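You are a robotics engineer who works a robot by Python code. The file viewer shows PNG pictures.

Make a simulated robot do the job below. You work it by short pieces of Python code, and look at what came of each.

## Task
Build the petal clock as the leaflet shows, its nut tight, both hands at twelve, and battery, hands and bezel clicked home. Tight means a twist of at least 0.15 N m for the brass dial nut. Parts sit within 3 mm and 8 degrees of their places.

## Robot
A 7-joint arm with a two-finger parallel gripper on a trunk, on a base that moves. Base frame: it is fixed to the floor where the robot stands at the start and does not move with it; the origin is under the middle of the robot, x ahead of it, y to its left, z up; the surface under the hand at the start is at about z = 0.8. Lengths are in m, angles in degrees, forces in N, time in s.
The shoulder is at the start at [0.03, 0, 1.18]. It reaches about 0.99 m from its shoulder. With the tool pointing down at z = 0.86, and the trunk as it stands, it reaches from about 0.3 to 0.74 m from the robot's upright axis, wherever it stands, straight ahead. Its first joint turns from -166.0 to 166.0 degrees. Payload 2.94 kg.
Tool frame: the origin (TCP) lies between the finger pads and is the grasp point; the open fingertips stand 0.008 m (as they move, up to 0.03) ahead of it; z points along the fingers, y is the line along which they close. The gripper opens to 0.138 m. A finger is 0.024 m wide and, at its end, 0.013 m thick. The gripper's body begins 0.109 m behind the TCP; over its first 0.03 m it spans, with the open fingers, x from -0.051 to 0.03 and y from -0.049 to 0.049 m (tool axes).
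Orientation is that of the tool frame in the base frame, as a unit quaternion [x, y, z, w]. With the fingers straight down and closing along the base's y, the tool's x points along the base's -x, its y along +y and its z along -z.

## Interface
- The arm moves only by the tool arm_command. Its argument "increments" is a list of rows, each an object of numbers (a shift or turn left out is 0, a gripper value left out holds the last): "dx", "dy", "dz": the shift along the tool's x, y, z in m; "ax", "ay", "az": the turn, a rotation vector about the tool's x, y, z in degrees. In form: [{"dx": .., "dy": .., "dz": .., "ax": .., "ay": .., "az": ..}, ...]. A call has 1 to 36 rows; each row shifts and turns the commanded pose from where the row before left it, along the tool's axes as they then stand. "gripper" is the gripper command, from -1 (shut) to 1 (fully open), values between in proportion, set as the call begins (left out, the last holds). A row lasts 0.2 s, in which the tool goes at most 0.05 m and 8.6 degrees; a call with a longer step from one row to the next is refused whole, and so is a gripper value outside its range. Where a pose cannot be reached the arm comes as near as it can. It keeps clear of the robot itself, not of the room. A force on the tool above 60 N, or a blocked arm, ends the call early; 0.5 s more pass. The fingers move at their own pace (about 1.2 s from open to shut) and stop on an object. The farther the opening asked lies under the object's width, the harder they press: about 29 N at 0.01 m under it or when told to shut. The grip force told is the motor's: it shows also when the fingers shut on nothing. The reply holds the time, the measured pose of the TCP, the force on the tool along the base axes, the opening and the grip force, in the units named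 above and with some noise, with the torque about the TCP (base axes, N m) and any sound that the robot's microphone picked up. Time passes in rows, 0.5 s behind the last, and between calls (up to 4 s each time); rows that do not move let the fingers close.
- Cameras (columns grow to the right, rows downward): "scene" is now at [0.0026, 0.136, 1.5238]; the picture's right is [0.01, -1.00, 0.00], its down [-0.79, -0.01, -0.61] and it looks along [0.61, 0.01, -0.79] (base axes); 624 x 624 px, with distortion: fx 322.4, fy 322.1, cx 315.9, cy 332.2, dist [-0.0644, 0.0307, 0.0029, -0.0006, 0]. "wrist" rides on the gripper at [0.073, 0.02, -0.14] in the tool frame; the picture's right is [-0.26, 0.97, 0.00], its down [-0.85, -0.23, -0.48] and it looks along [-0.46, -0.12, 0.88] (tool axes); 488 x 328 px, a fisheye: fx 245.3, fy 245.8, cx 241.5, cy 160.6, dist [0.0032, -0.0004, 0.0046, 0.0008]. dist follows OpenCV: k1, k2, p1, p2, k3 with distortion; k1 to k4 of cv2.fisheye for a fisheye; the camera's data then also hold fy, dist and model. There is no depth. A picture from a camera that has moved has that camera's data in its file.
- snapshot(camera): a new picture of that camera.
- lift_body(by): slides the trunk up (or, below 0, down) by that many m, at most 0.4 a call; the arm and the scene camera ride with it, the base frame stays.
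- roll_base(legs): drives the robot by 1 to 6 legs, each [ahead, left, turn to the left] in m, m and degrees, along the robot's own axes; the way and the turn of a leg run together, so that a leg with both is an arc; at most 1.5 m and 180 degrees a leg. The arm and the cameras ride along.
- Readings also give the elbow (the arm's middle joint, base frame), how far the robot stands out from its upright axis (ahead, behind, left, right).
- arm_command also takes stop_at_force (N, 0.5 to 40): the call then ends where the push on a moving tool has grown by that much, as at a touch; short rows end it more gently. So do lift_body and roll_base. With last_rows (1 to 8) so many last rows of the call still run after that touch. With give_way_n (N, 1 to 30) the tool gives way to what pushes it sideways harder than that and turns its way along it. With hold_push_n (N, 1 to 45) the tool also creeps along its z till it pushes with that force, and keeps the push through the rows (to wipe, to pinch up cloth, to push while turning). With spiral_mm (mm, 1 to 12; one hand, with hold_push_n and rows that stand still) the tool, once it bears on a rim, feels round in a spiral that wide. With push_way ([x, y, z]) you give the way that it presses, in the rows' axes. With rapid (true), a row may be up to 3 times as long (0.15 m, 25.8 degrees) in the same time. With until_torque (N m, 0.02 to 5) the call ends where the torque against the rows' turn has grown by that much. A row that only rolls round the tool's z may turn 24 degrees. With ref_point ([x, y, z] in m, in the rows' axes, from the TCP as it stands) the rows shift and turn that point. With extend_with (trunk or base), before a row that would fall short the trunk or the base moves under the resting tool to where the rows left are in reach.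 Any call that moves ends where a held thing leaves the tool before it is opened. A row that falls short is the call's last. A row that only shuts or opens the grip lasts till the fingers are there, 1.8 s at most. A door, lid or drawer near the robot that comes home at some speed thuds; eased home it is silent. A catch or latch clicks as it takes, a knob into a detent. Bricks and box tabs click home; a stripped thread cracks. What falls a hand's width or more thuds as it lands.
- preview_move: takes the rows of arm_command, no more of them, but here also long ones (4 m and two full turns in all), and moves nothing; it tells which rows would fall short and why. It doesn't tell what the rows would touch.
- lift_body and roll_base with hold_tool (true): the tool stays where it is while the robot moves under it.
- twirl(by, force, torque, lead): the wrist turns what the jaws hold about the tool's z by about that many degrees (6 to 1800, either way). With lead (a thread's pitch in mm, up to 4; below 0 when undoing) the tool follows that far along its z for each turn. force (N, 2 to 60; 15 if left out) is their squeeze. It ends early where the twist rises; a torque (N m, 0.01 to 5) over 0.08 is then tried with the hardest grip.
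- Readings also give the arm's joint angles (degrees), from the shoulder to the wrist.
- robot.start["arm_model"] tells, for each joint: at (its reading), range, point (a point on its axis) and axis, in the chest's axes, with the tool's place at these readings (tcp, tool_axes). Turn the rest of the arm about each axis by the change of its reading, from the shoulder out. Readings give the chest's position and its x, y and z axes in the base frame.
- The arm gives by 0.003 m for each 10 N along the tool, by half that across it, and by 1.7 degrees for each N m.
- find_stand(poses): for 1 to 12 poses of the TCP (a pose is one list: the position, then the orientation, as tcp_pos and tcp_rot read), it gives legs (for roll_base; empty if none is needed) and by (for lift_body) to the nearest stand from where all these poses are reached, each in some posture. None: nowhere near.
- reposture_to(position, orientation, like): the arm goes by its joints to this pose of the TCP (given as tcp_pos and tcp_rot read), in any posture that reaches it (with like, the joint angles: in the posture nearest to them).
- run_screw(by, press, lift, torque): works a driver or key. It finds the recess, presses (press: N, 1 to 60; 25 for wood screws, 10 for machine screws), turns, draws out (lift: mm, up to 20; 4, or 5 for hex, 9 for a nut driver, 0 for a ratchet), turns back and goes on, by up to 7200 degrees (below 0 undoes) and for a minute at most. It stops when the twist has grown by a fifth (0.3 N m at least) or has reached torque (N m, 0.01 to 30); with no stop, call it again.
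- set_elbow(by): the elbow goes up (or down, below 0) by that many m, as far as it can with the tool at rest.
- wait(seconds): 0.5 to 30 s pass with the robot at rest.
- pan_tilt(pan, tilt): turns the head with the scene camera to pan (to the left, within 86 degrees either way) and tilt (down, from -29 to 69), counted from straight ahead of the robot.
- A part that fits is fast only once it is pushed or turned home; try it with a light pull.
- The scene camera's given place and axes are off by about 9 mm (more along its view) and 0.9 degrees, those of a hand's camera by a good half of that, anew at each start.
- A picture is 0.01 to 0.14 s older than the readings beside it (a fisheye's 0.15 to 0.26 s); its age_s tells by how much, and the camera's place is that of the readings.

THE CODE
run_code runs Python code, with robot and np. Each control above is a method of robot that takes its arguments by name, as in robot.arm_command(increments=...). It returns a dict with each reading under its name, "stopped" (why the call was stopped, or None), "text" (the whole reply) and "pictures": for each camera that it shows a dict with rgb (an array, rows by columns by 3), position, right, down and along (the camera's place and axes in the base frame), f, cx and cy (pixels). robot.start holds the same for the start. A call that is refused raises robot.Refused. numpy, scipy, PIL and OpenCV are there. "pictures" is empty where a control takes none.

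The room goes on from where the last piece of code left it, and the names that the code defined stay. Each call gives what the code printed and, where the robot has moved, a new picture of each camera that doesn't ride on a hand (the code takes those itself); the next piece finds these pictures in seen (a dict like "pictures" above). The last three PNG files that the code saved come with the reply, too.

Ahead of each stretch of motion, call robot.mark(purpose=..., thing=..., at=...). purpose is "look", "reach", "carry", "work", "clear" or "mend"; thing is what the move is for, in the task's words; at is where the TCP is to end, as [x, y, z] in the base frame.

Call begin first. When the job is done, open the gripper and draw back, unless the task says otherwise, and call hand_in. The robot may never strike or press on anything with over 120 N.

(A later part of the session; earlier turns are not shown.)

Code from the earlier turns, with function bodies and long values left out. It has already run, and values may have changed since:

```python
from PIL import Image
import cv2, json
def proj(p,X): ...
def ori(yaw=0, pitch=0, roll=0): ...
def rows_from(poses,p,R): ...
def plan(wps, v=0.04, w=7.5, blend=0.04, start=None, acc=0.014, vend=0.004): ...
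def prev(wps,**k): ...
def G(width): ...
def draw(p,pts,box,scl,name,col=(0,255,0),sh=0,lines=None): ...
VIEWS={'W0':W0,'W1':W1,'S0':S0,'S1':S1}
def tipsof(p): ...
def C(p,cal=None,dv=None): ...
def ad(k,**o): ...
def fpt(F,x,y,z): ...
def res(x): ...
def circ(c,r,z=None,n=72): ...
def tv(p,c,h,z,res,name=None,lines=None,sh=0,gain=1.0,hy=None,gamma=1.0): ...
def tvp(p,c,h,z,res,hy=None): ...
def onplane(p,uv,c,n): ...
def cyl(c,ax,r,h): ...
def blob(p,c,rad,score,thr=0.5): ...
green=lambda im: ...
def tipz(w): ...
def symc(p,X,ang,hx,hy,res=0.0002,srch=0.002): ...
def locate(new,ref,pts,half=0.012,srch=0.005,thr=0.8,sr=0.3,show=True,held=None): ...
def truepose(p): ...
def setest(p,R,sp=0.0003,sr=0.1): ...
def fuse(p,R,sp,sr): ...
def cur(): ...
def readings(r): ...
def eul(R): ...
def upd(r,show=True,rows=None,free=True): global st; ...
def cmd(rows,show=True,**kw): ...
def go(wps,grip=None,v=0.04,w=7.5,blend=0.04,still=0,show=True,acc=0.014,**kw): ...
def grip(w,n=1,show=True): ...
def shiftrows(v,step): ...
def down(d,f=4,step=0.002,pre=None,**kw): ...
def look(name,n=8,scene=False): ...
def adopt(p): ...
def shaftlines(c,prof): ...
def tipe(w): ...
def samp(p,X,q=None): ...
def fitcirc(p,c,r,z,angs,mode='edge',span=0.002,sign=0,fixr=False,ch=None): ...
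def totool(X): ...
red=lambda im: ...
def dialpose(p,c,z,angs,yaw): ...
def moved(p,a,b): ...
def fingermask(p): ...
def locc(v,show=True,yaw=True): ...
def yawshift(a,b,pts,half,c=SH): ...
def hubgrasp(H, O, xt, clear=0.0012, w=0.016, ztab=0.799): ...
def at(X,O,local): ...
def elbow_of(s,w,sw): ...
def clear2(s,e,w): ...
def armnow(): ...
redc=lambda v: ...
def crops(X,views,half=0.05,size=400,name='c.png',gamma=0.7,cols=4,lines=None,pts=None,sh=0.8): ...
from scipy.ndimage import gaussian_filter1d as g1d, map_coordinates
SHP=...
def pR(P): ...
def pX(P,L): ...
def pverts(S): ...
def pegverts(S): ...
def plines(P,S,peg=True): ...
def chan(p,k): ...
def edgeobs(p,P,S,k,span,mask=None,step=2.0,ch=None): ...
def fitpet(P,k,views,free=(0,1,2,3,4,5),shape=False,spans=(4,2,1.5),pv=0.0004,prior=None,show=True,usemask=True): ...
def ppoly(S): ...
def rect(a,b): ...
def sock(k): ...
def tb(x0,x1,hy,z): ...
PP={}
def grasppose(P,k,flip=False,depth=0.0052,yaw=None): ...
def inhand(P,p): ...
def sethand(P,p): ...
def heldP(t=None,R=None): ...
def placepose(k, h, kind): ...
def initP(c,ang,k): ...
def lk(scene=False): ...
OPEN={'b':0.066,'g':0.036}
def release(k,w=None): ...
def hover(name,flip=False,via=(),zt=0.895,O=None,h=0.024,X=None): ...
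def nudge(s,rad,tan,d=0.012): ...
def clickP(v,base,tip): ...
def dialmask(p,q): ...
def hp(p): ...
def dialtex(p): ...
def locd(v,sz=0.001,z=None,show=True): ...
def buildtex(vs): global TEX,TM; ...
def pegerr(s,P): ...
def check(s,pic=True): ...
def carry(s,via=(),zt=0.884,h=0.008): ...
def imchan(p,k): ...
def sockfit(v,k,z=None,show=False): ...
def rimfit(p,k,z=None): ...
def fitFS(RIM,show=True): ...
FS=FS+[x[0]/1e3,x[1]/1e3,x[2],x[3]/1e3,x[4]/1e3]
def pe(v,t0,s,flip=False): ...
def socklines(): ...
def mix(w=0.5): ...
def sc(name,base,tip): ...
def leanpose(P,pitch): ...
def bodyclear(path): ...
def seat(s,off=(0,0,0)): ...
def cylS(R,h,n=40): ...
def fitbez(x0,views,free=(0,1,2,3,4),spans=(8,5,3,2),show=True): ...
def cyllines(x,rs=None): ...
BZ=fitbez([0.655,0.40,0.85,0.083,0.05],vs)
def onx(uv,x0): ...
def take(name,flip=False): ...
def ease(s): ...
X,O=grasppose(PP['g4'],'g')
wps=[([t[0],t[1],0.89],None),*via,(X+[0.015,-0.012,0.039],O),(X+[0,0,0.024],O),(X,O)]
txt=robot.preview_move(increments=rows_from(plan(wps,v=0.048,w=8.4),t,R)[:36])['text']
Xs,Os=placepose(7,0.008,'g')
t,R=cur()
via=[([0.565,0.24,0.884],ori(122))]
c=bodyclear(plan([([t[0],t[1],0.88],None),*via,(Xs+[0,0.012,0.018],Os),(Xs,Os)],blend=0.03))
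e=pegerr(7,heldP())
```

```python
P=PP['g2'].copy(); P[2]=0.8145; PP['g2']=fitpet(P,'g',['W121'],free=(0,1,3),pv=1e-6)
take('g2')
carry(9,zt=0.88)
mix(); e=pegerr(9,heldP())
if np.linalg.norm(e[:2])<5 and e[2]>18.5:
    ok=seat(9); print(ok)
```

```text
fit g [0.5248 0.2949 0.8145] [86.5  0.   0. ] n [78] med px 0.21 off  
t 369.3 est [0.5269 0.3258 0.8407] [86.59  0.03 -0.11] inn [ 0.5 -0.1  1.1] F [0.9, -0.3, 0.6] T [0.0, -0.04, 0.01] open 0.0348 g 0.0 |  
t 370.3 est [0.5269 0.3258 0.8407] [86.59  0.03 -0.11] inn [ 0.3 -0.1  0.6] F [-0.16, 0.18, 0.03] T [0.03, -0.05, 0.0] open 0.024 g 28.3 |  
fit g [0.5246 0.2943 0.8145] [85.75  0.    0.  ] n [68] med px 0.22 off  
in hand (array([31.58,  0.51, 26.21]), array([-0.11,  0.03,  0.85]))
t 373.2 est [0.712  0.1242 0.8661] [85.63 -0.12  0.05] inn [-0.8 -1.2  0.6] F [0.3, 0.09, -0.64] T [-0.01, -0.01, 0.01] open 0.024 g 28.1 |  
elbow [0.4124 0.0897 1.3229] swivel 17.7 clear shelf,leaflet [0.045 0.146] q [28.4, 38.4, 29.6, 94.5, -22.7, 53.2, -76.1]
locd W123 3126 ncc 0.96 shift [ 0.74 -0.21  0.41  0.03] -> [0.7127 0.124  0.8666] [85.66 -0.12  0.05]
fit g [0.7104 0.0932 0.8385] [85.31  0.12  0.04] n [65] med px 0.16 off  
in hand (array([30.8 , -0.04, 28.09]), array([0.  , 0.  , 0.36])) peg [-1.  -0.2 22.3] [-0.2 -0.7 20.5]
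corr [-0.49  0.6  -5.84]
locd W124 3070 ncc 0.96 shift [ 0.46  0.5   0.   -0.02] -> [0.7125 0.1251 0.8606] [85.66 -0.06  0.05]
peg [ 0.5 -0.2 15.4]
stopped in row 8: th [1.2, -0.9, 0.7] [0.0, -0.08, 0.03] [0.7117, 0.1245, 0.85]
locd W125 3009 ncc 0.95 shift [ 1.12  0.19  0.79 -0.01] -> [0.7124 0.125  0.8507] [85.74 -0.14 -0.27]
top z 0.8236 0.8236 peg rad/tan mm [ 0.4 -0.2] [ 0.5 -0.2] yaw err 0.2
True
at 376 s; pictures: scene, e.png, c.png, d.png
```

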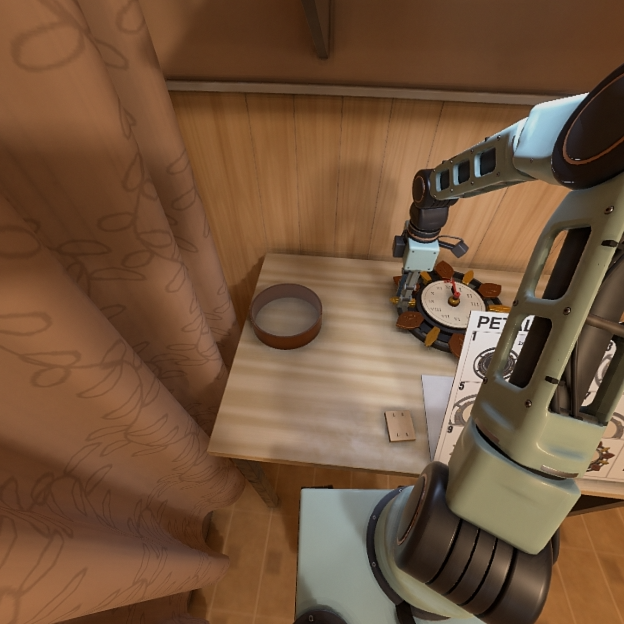

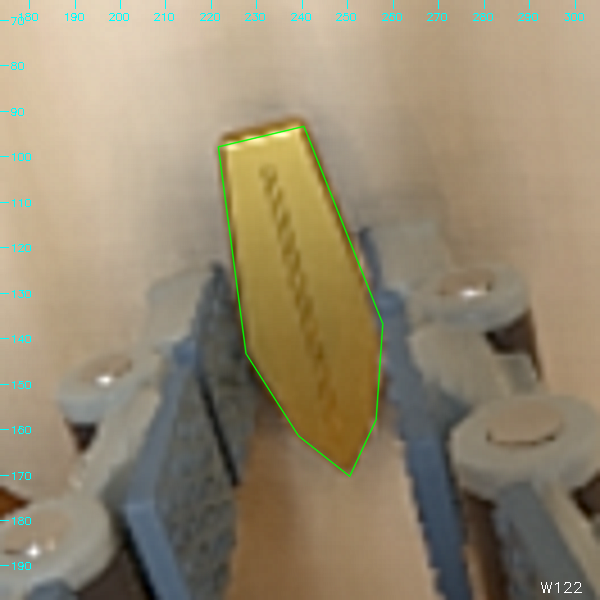

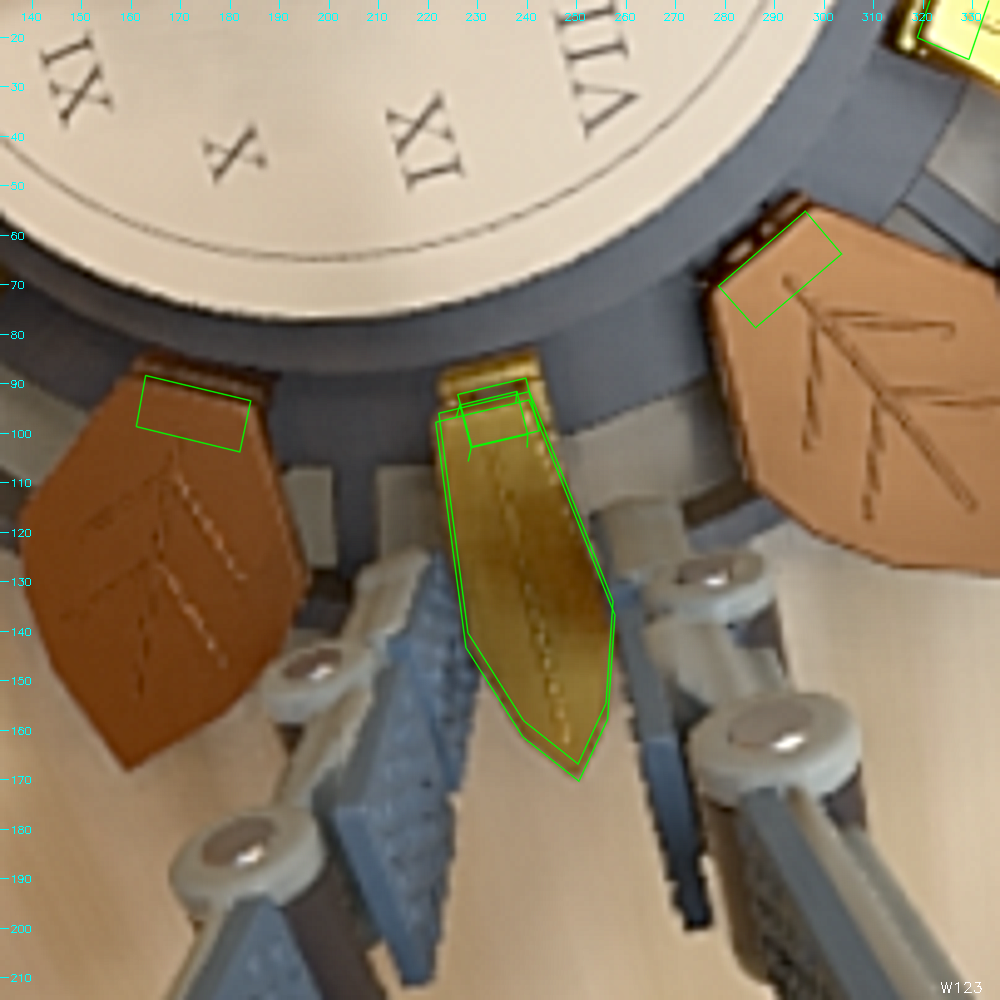

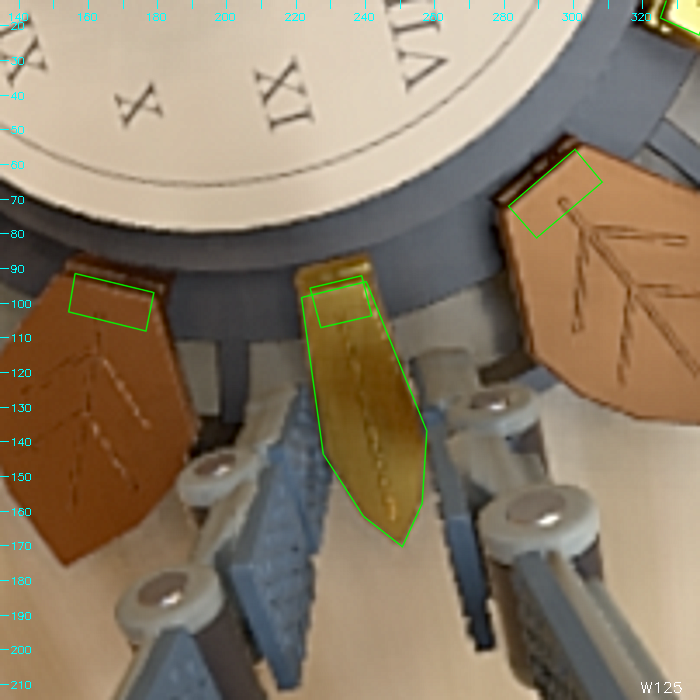

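```python
def prof(v,c,ang,z,r0,r1,half=2):
    p=VIEWS[v]; rr=np.arange(r0,r1,0.00005); aa=ang+np.linspace(-half,half,41)
    X=np.array([[[c[0]+r*np.cos(np.radians(a)),c[1]+r*np.sin(np.radians(a)),z] for r in rr] for a in aa]); uv=proj(C(p),X.reshape(-1,3))
    im=np.stack([map_coordinates(p['rgbf'][...,k].astype(float),[uv[:,1],uv[:,0]],order=1) for k in range(3)],-1).reshape(41,len(rr),3)
    o=C(p)['position']; u=np.array([np.cos(np.radians(ang)),np.sin(np.radians(ang))]); rc=(o[:2]-np.array(c[:2]))@u
    im=np.clip(255*(im/255)**0.6,0,255).astype(np.uint8); im=np.ascontiguousarray(np.repeat(im,2,0)); g=im.mean((0,2)); d=g1d(g,4,order=1)
    pk=[(round(rr[i]*1e3,1),round(d[i],1)) for i in range(3,len(d)-3) if abs(d[i])>0.22 and abs(d[i])>=abs(d[i-3:i+4]).max()]
    print(v,'cam r',round(rc,4),'z',round(o[2],4),'slope',round((np.mean(rr)-rc)/(o[2]-z),3),[(float(a),float(b)) for a,b in pk])
    for r in np.arange(np.ceil(r0*200)/200,r1,0.005): cv2.putText(im,str(int(round(r*1e3))),(int((r-r0)/0.00005),12),0,0.4,(0,255,0),1); cv2.line(im,(int((r-r0)/0.00005),0),(int((r-r0)/0.00005),20),(0,255,0),1)
    return im
ims=[prof(v,FS,a,0.826,0.065,0.105) for v,a in [('W73',-112),('W76',-112),('W79',-170),('W85',100),('W125',100),('W61',160),('W61',100),('W61',-110),('W62',70),('W66',70),('W104',140)]]
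Image.fromarray(np.vstack(ims)).save('a.png')
ims=[prof(v,BZ,a,0.844,0.065,0.105) for v,a in [('W109',165),('W110',165),('W52',-90),('W54',-90),('W88',0),('W77',160)]]
Image.fromarray(np.vstack(ims)).save('b.png')
```

```text
W73 cam r 0.1768 z 1.0063 slope -0.509 [(66.6, -0.5), (68.7, 0.6), (77.4, -2.5), (81.5, 0.8), (91.5, -1.1), (95.9, 0.5), (98.8, 0.4)]
W76 cam r 0.1778 z 0.9947 slope -0.55 [(66.5, -0.6), (68.4, 0.6), (77.0, -2.7), (82.0, 0.8), (85.6, 0.2), (91.8, -1.3), (96.8, 0.8)]
W79 cam r 0.0539 z 1.008 slope 0.171 [(68.5, -1.0), (70.0, 1.0), (78.4, -3.0), (80.2, 0.3), (86.3, -1.2), (88.1, 0.2), (97.3, -0.4)]
W85 cam r 0.0438 z 1.0083 slope 0.226 [(67.9, -1.2), (68.9, 1.0), (78.0, -3.7), (79.6, 0.3), (85.8, -0.3), (101.6, 0.6)]
W125 cam r 0.0593 z 0.994 slope 0.153 [(67.5, -1.5), (68.6, 1.6), (77.3, -4.1), (79.0, 0.3), (86.3, -0.4), (101.5, -0.2), (103.0, 0.6)]
W61 cam r 0.0702 z 1.0559 slope 0.064 [(67.5, -1.3), (69.4, 1.0), (77.1, -2.3), (77.8, -2.1), (87.2, -0.3), (103.1, -0.3), (104.1, 1.9)]
W61 cam r 0.0354 z 1.0559 slope 0.216 [(67.4, -0.6), (69.2, 0.7), (77.6, -2.9), (79.9, 0.2), (101.7, 1.3)]
W61 cam r -0.0003 z 1.0559 slope 0.371 [(70.4, -1.0), (71.6, 1.2), (80.1, -3.0), (82.4, 0.2), (98.6, 0.9)]
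W62 cam r 0.2006 z 1.0081 slope -0.635 [(66.3, 0.6), (75.4, -2.7), (82.8, 1.2), (92.9, -1.7), (98.3, 1.2)]
W66 cam r 0.3256 z 1.008 slope -1.322 [(73.6, -1.8), (78.7, -0.7), (88.0, 0.8), (98.5, -0.9)]
W104 cam r 0.3086 z 0.9974 slope -1.304 [(73.7, -1.4), (78.4, -1.0), (87.9, 0.7), (97.8, -1.0), (100.5, 1.8), (104.4, -1.1)]
W109 cam r 0.1162 z 1.0087 slope -0.19 [(79.8, 0.6), (82.1, -0.5), (83.6, 0.5), (84.5, -1.7), (87.9, -1.7), (92.5, -0.3), (94.9, 0.8)]
W110 cam r 0.1125 z 0.9842 slope -0.196 [(80.2, 0.4), (83.0, -0.4), (85.2, -1.6), (89.2, 0.5), (91.3, -1.3), (96.0, 0.2), (102.5, -0.6)]
W52 cam r 0.0233 z 1.0536 slope 0.294 [(81.6, 0.4), (86.6, -0.3)]
W54 cam r 0.0236 z 0.9751 slope 0.468 [(67.4, 0.9), (68.9, 1.0), (70.4, 0.9), (71.7, 0.8), (72.3, 0.8), (73.0, 0.8), (73.5, 0.8), (74.0, 0.8), (74.4, 0.8), (75.1, 0.8), (80.0, 0.3), (81.1, -0.5), (82.3, 1.7)]
W88 cam r 0.1507 z 1.008 slope -0.401 [(79.4, -1.0), (84.8, -1.2), (97.7, -0.4), (99.9, 0.5)]
W77 cam r 0.1355 z 1.0092 slope -0.306 [(73.7, 2.3), (79.8, -1.2), (83.0, 0.5), (84.3, -1.2), (93.6, -0.3), (96.0, 0.5), (99.0, 0.6)]
at 376 s; pictures: a.png, b.png
```

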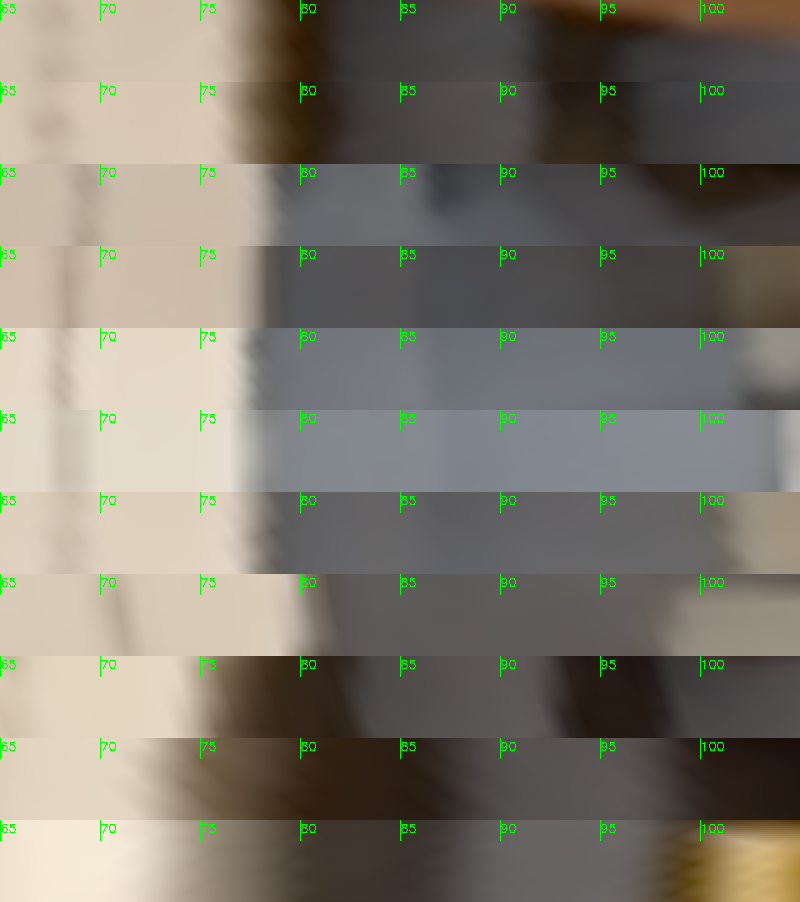

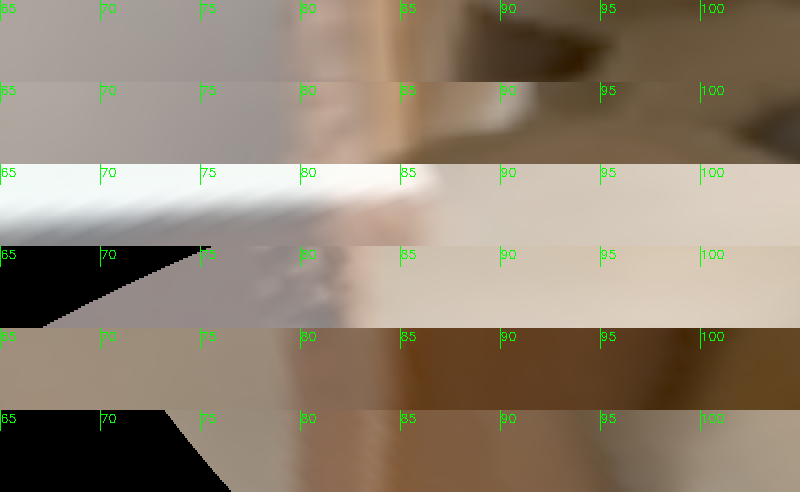

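```python
BZ[2]=0.8465; BZ[4]=0.046; BZ[3]=0.0853
release('g',0.034)
Ob=ori(90); Xb=np.array([BZ[0]-0.083,BZ[1],0.8514]); t,R=cur()
robot.mark(purpose='reach',thing='bezel',at=Xb.tolist())
go([([t[0],t[1],0.895],None),([0.59,0.37,0.90],Ob),(Xb+[0,0,0.036],Ob)],still=2,blend=0.035)
n,p=lk(); armnow()
B1=fitbez(BZ,[n],free=(0,1),spans=(4,2,2))
draw(dict(C(p),rgb=np.clip(255*(p['rgbf']/255)**0.7,0,255).astype(np.uint8)),np.array(tipsof(p)),(0,0,488,328),3,'c.png',sh=0.5,lines=cyllines(B1));
```

```text
t 377.2 est [0.7124 0.125  0.8507] [85.74 -0.14 -0.27] inn [-2.1  0.1 -0.3] F [0.88, 0.21, 0.23] T [-0.01, 0.02, 0.0] open 0.0339 g 0.0 |  
t 380.3 est [0.5767 0.408  0.889 ] [90.05  0.21 -0.03] inn [-0.  -0.2  2.7] F [-0.01, 0.12, -0.02] T [0.02, -0.02, -0.01] open 0.0339 g 0.1 |  
elbow [0.371  0.2054 1.3715] swivel 15.7 clear shelf,leaflet [0.069 0.204] q [0.7, 26.1, 36.5, 112.0, -20.2, 48.1, -43.5]
bezel [0.6605 0.4093 0.8465 0.0853 0.046 ] bottom 0.8005 [47] 0.42
at 380 s; pictures: scene, c.png
```

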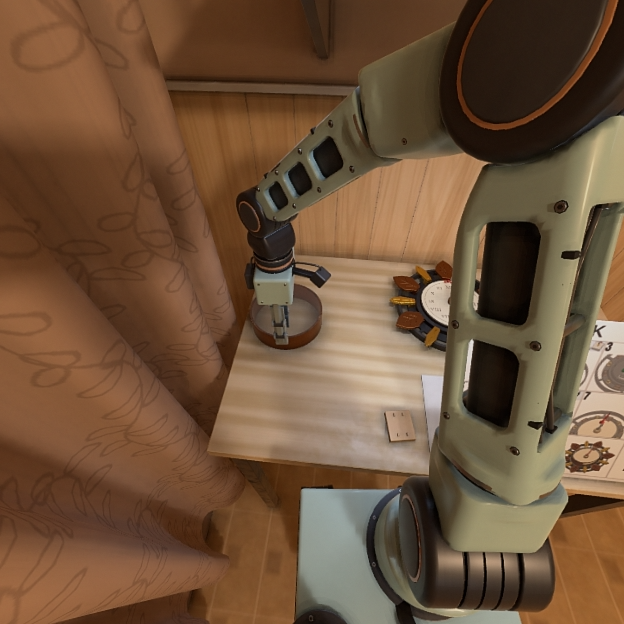

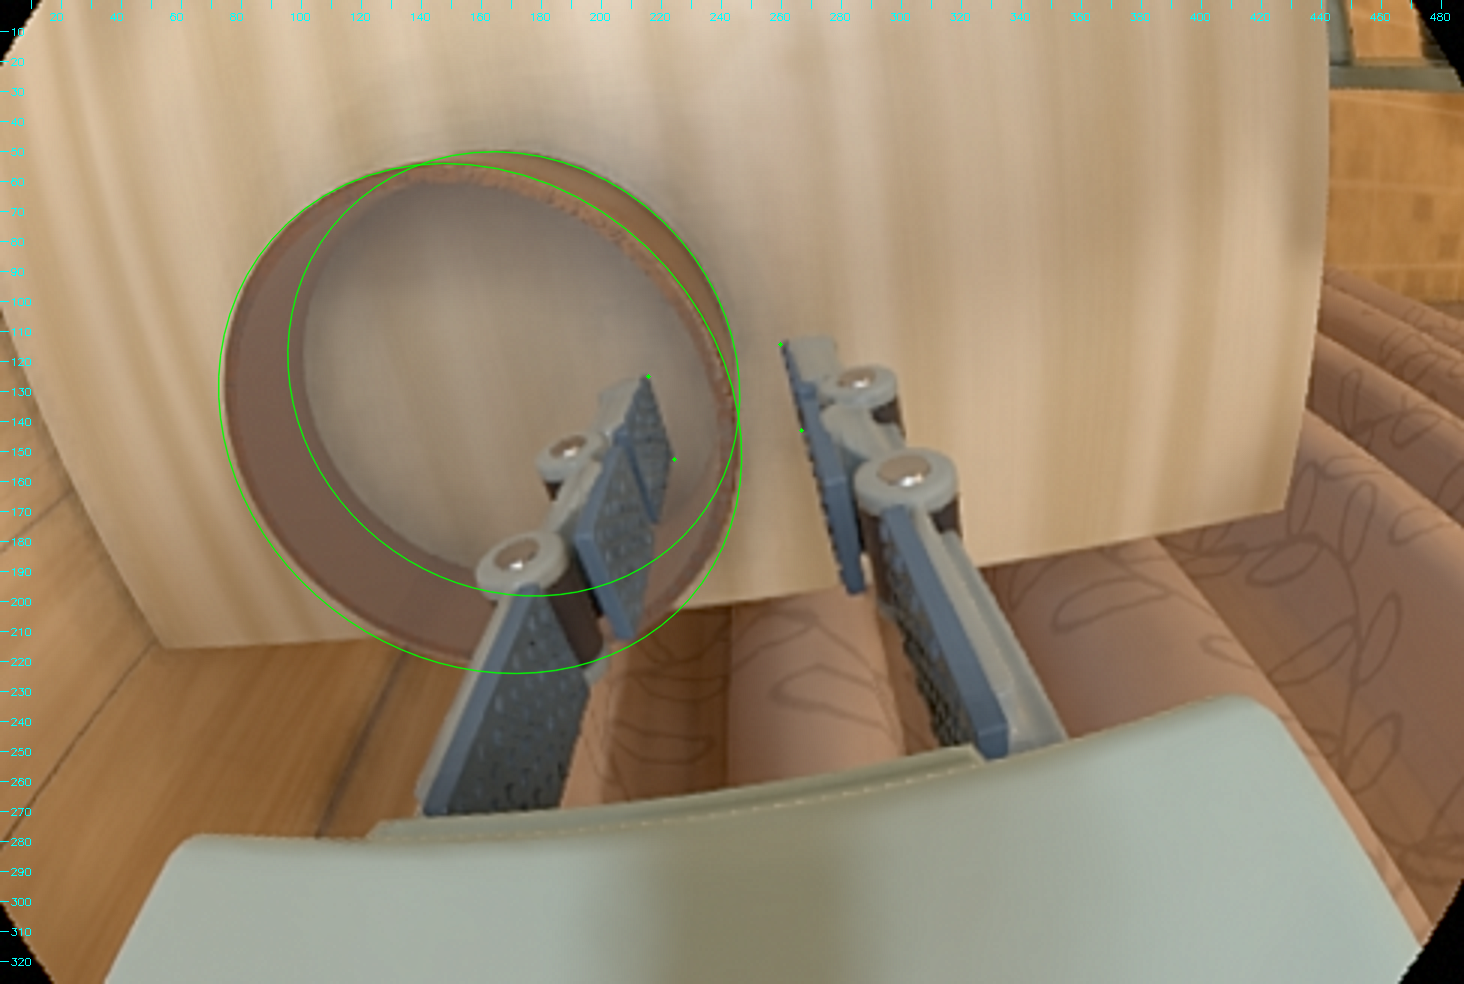

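```python
B1=fitbez(B1,[n],free=(0,1,2,3,4),spans=(3,2,2)); print(B1)
Xb=np.array([B1[0]-B1[3]+0.0027,B1[1],0.850]); t,R=cur(); print(Xb-t)
rows=rows_from([(np.r_[Xb[:2],t[2]-0.004],Ob)]+[(np.r_[Xb[:2],z],Ob) for z in np.linspace(t[2]-0.007,Xb[2],11)],t,R)
r=cmd(rows,stop_at_force=2)
n,p=lk()
draw(dict(C(p),rgb=np.clip(255*(p['rgbf']/255)**0.7,0,255).astype(np.uint8)),np.array(tipsof(p)),(0,0,488,328),3,'c.png',sh=0.5);
```

```text
bezel [0.6604 0.4085 0.8434 0.0845 0.0457] bottom 0.7977 [71] 0.1
[0.6604 0.4085 0.8434 0.0845 0.0457]
[ 0.0019  0.0005 -0.039 ]
t 381.8 est [0.5779 0.4078 0.8792] [90.05  0.41  0.01] inn None F [-1.1, 0.1, 0.5] T [0.02, -0.04, 0.05] open 0.0339 g 0.0 | stopped in row 5: the force on the tool changed by as much a {'stopped in row 5': "the force on the tool changed by as much as was asked; the commanded pose now lies on the row's line, as far along as the tool got"}
at 382 s; pictures: scene, c.png
```

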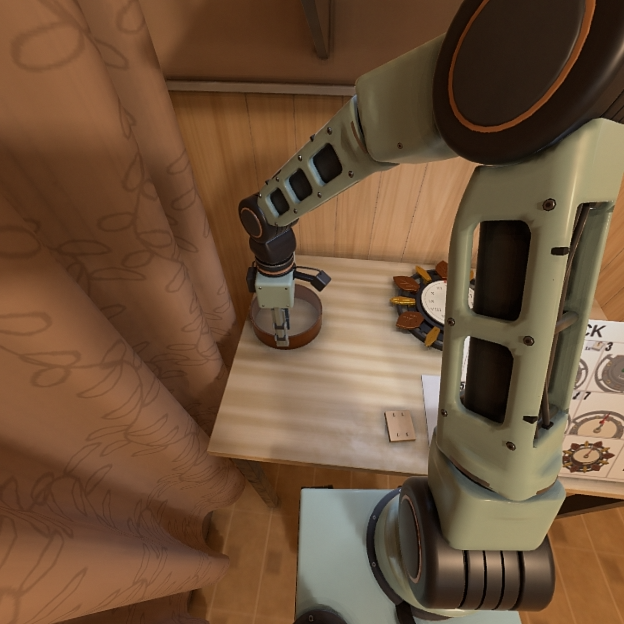

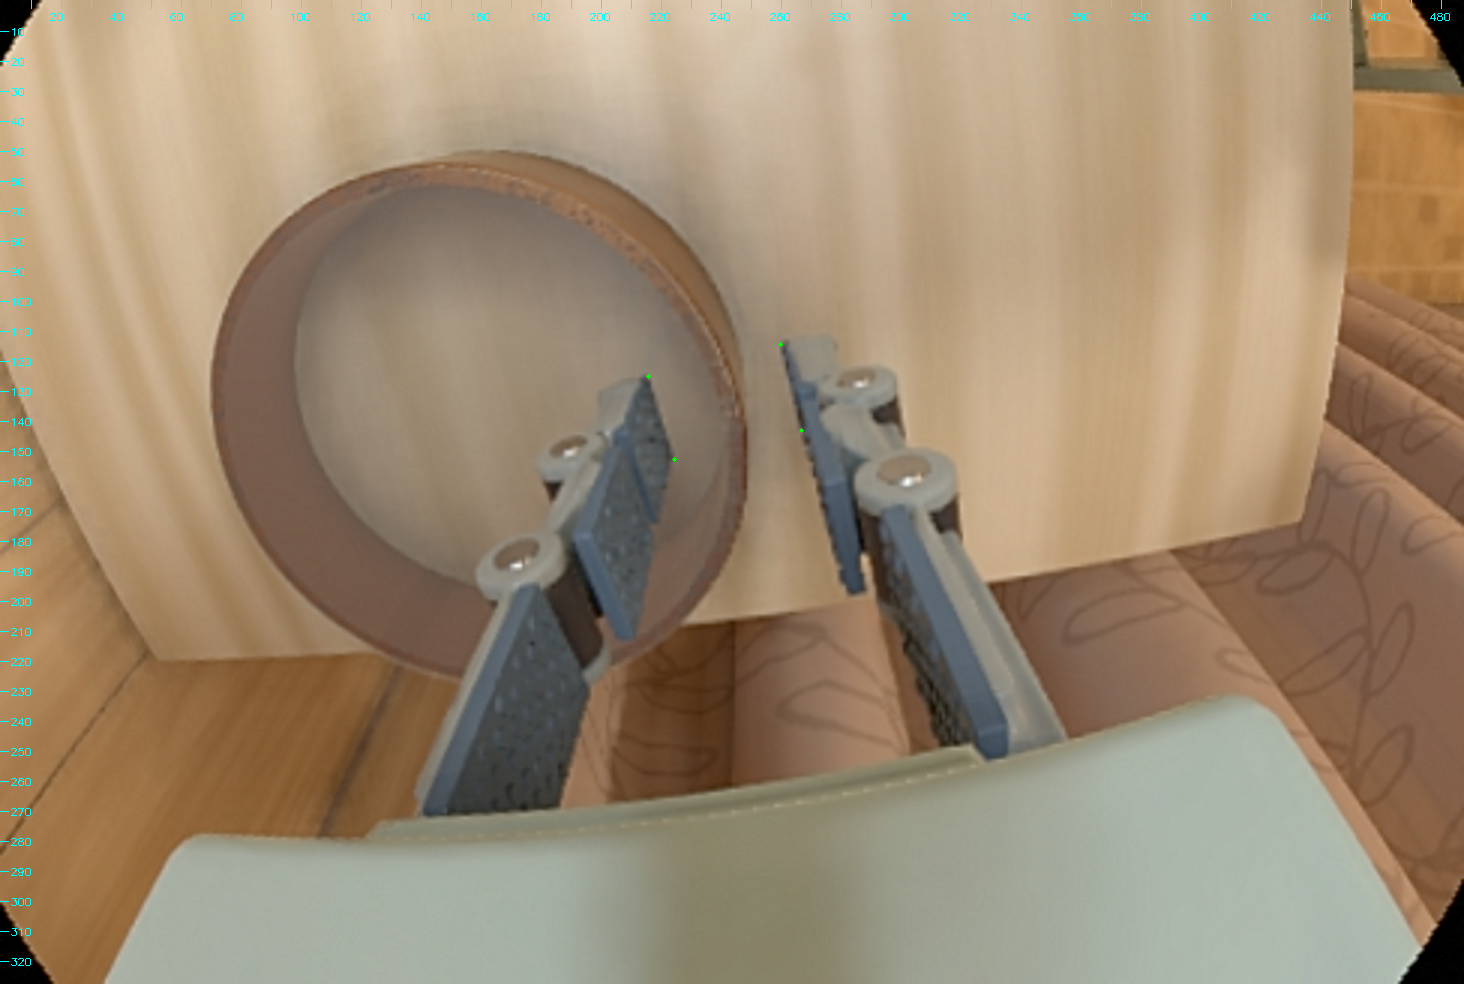

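```python
B2=fitbez(B1,[n],free=(0,1,2,3,4),spans=(3,2,2))
BZ=np.array([B2[0],B2[1],0.8465,0.0848,0.0457])
dch=np.sqrt(BZ[3]**2-0.069**2)+0.012; Xc=np.array([BZ[0],BZ[1]+dch,0.823]); print(Xc)
t,R=cur(); robot.mark(purpose='reach',thing='bezel',at=Xc.tolist())
wps=[(t+[0,0,0.008],None),(Xc+[0,0.006,0.055],Ob),(Xc+[0,0.006,0.040],Ob)]
prev(wps+[(Xc,Ob)])
cmd(shiftrows([0,0,0.005],0.005),show=False)
r=go(wps[1:],grip=1.0,v=0.02,still=2,blend=0.015)
n,p=lk(); armnow()
B3=fitbez(B2,[n],free=(0,1,2,3,4),spans=(4,3,2,2))
draw(dict(C(p),rgb=np.clip(255*(p['rgbf']/255)**0.7,0,255).astype(np.uint8)),np.array(tipsof(p)),(0,0,488,328),3,'c.png',sh=0.5,lines=cyllines(B3));
```

```text
bezel [0.6578 0.408  0.8462 0.0836 0.045 ] bottom 0.8012 [72] 0.08
[0.6578 0.4693 0.823 ]
every row is in reach
t 384.5 est [0.6587 0.4756 0.8624] [89.92 -0.16  0.04] inn [ 1.3  0.6 -1. ] F [0.18, -0.29, -0.34] T [0.02, -0.01, 0.0] open 0.1378 g 0.0 |  
elbow [0.4482 0.2556 1.3056] swivel 20.5 clear shelf,leaflet [0.039 0.171] q [-10.0, 42.6, 31.7, 89.0, -25.7, 56.0, -40.5]
bezel [0.6596 0.4088 0.8427 0.0858 0.045 ] bottom 0.7978 [59] 0.13
at 385 s; pictures: scene, c.png
```

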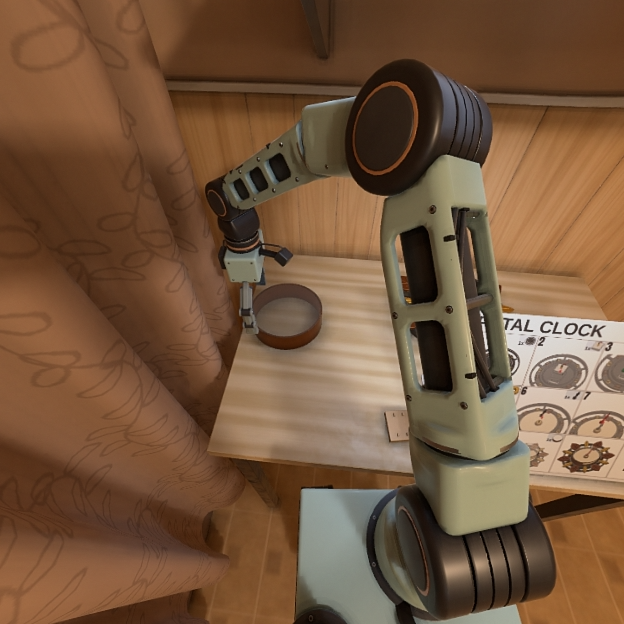

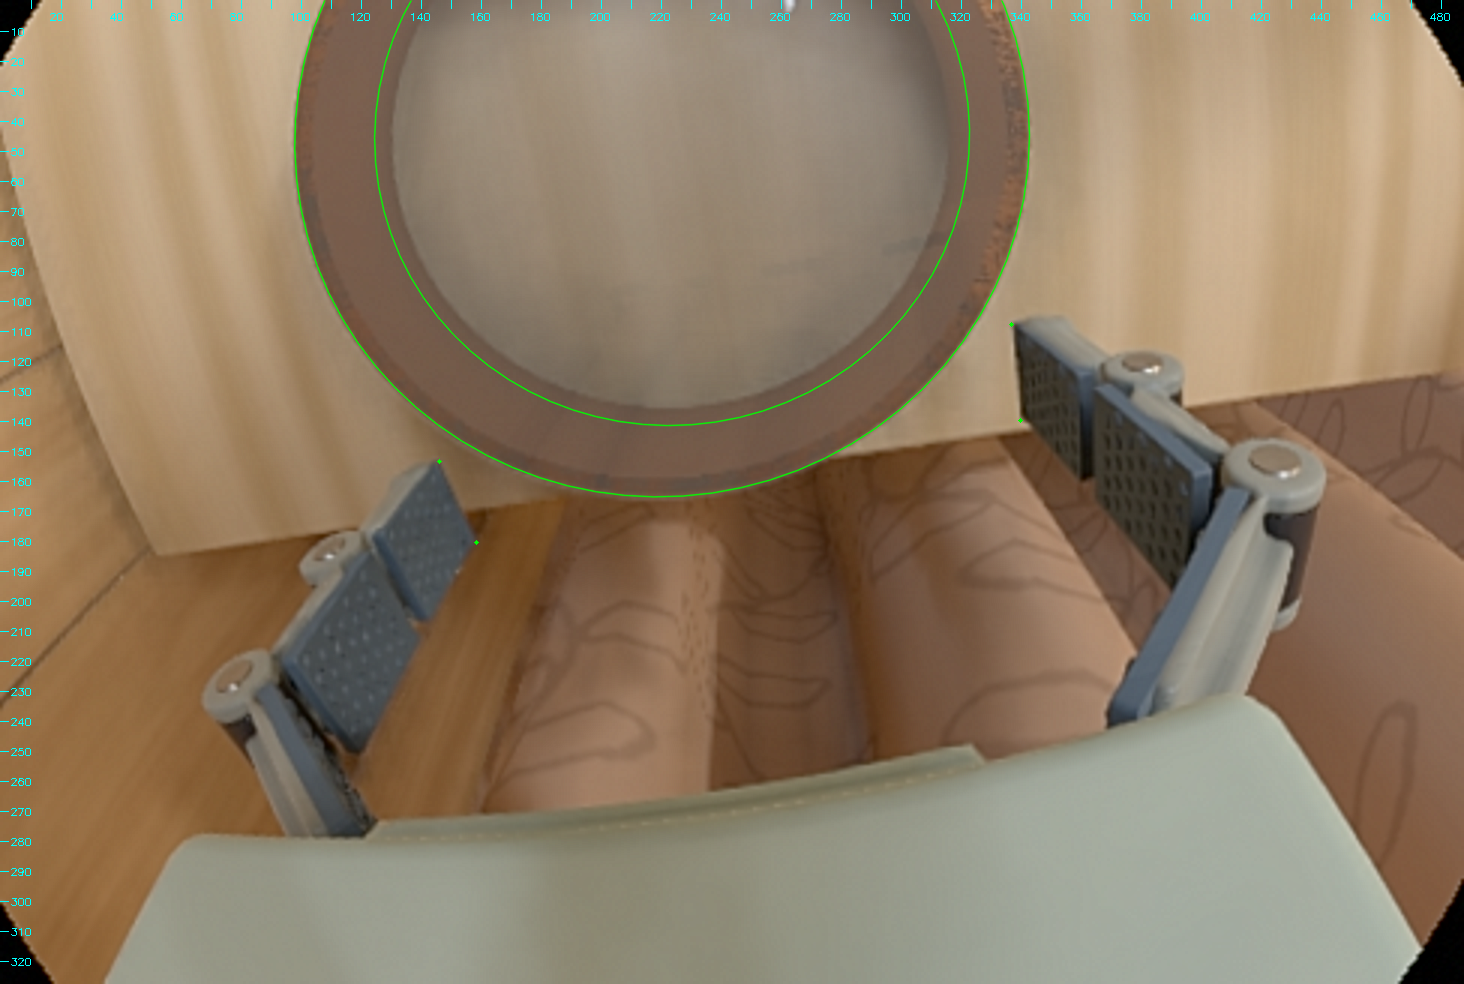

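```python
B=B3.copy(); B[2]=0.8463; B[3]=0.084; B=fitbez(B,[n],free=(0,1,3),spans=(3,2,2)); BZ=B
dch=np.sqrt(B[3]**2-0.0689**2)+0.012; Xc=np.array([B[0],B[1]+dch,0.8228]); t,R=cur(); print(Xc,Xc-t)
r=go([(np.r_[Xc[0],Xc[1]+0.005,0.85],Ob),(Xc+[0,0.004,0.002],Ob),(Xc+[0,-0.0015,0],Ob)],v=0.008,acc=0.004,blend=0.003,stop_at_force=6)
n,p=lk(); B4=fitbez(B,[n],free=(0,1),spans=(3,2,2)); print(totool(B4[:3]))
r=grip(0.125,2)
r=cmd([dict(dx=0)]*3)
n,p=lk(); B5=fitbez(B4,[n],free=(0,1),spans=(6,3,2,2)); print(totool(B5[:3]))
draw(dict(C(p),rgb=np.clip(255*(p['rgbf']/255)**0.7,0,255).astype(np.uint8)),np.array(tipsof(p)),(0,0,488,328),3,'c.png',sh=0.5,lines=cyllines(B5));
```

```text
bezel [0.6591 0.4088 0.8463 0.0839 0.045 ] bottom 0.8013 [59] 0.13
[0.6591 0.4687 0.8228] [ 0.0004 -0.0069 -0.0396]
t 386.7 est [0.659  0.4673 0.8227] [89.94 -0.16  0.03] inn [-0.2  0.2 -0.1] F [-0.1, 1.6, 1.3] T [0.01, -0.03, 0.03] open 0.1378 g 0.4 |  
bezel [0.6596 0.409  0.8463 0.0839 0.045 ] bottom 0.8013 [34] 0.71
[ 0.0584 -0.0006 -0.0234]
t 388.1 est [0.6588 0.4667 0.8226] [89.87 -0.28  0.04] inn None F [0.16, 2.38, 2.02] T [0.03, -0.01, -0.02] open 0.1278 g 0.5 | stopped in row 2: the held thing left the tool; the commande {'stopped in row 2': 'the held thing left the tool; the commanded pose is now the measured one'}
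t 389.2 est [0.6588 0.4667 0.8226] [89.87 -0.28  0.04] inn [-0.1  0.4  0.1] F [0.24, -0.35, -0.27] T [0.02, -0.01, 0.0] open 0.1252 g 0.0 |  
bezel [0.6584 0.3996 0.8463 0.0839 0.045 ] bottom 0.8013 [40] 0.81
[ 0.0672  0.0002 -0.0234]
at 389 s; pictures: scene, c.png
```

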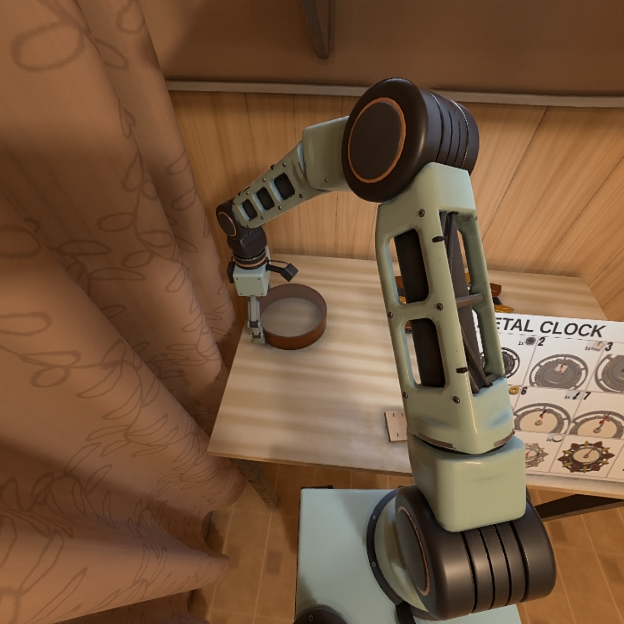

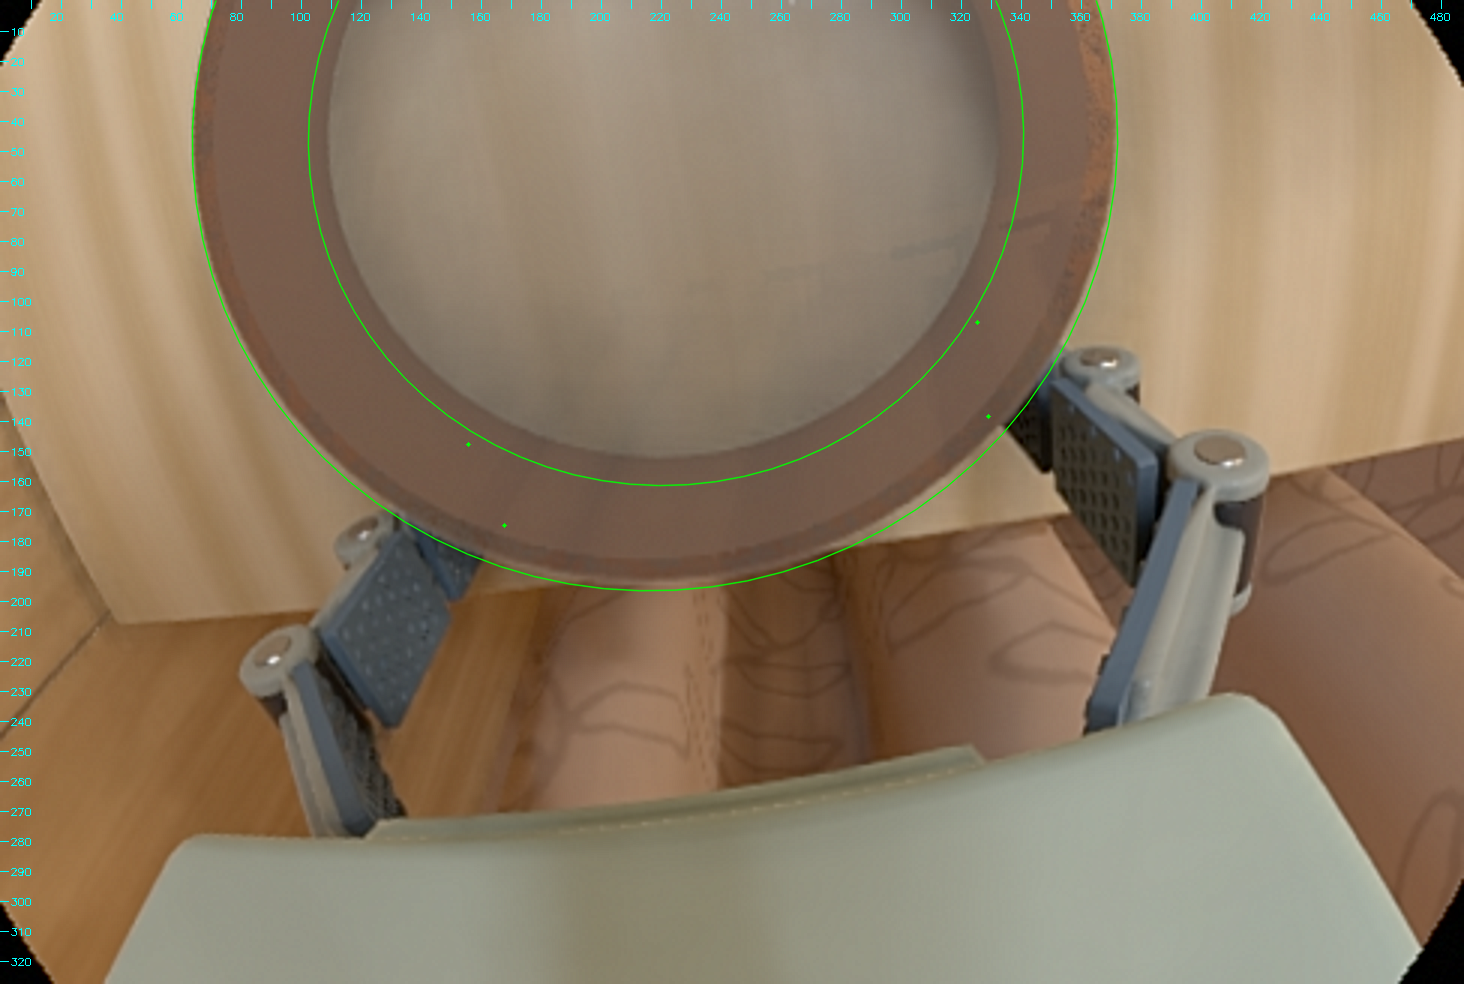

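```python
B=B5.copy(); B[1]-=0.002; B=fitbez(B,[n],free=(0,1,2),spans=(4,3,2,2)); print(totool(B[:3]))
t,R=cur(); Oc=ori(84); u=Oc.apply([1,0,0]); Xc=np.r_[B[:2]-u[:2]*0.0575,0.8228]; print(Xc-t)
robot.mark(purpose='mend',thing='bezel',at=Xc.tolist())
r=go([(Xc-u*0.007,Oc),(Xc,Oc)],grip=1.0,v=0.004,acc=0.002,blend=0.002,stop_at_force=6)
n,p=lk(); B6=fitbez(B,[n],free=(0,1,2),spans=(4,3,2,2)); print(totool(B6[:3]))
r=cmd([dict(dz=-0.0006),dict(dz=-0.0004)],gripper=G(0.1340))
for i in range(3): r=cmd([dict(dx=0)]*2)
n,p=lk(); B7=fitbez(B6,[n],free=(0,1,2),spans=(4,3,2,2)); print(totool(B7[:3]))
draw(dict(C(p),rgb=np.clip(255*(p['rgbf']/255)**0.7,0,255).astype(np.uint8)),np.array(tipsof(p)),(0,0,488,328),3,'c.png',sh=0.5,lines=cyllines(B7));
```

```text
bezel [0.658  0.3976 0.8454 0.0839 0.045 ] bottom 0.8004 [72] 0.15
[ 0.0691  0.0006 -0.0225]
[ 0.0053 -0.0119  0.0002]
t 390.7 est [0.6645 0.4554 0.8232] [84.02  0.25 -0.04] inn [0.9 1.  0.8] F [-0.4, 1.5, -0.2] T [-0.02, -0.07, 0.02] open 0.1379 g 0.1 |  
bezel [0.6577 0.3951 0.8461 0.0839 0.045 ] bottom 0.8011 [80] 0.17
[ 0.0606  0.0004 -0.0231]
t 391.6 est [0.6647 0.4554 0.8239] [84.01  0.24 -0.05] inn [ 0.5  0.2 -1. ] F [0.1, 2.3, 1.0] T [0.03, -0.01, -0.01] open 0.1348 g 2.1 |  
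t 392.3 est [0.665  0.4555 0.8232] [84.    0.23 -0.06] inn None F [0.06, 0.89, 1.52] T [0.01, -0.04, 0.01] open 0.1348 g 2.3 | stopped in row 2: the held thing left the tool; the commande {'stopped in row 2': 'the held thing left the tool; the commanded pose is now the measured one'}
t 392.7 est [0.665  0.4555 0.8232] [84.    0.23 -0.06] inn [-0.   0.1  0. ] F [-0.18, 0.66, -0.09] T [-0.01, -0.01, -0.01] open 0.1345 g 2.0 |  
t 393.2 est [0.665  0.4555 0.8232] [84.    0.23 -0.06] inn [0.  0.1 0.1] F [0.07, -0.17, -0.01] T [-0.02, -0.03, 0.03] open 0.1345 g 1.9 |  
bezel [0.6582 0.393  0.8444 0.0839 0.045 ] bottom 0.7994 [82] 0.14
[ 0.0627  0.0002 -0.0214]
at 393 s; pictures: scene, c.png
```

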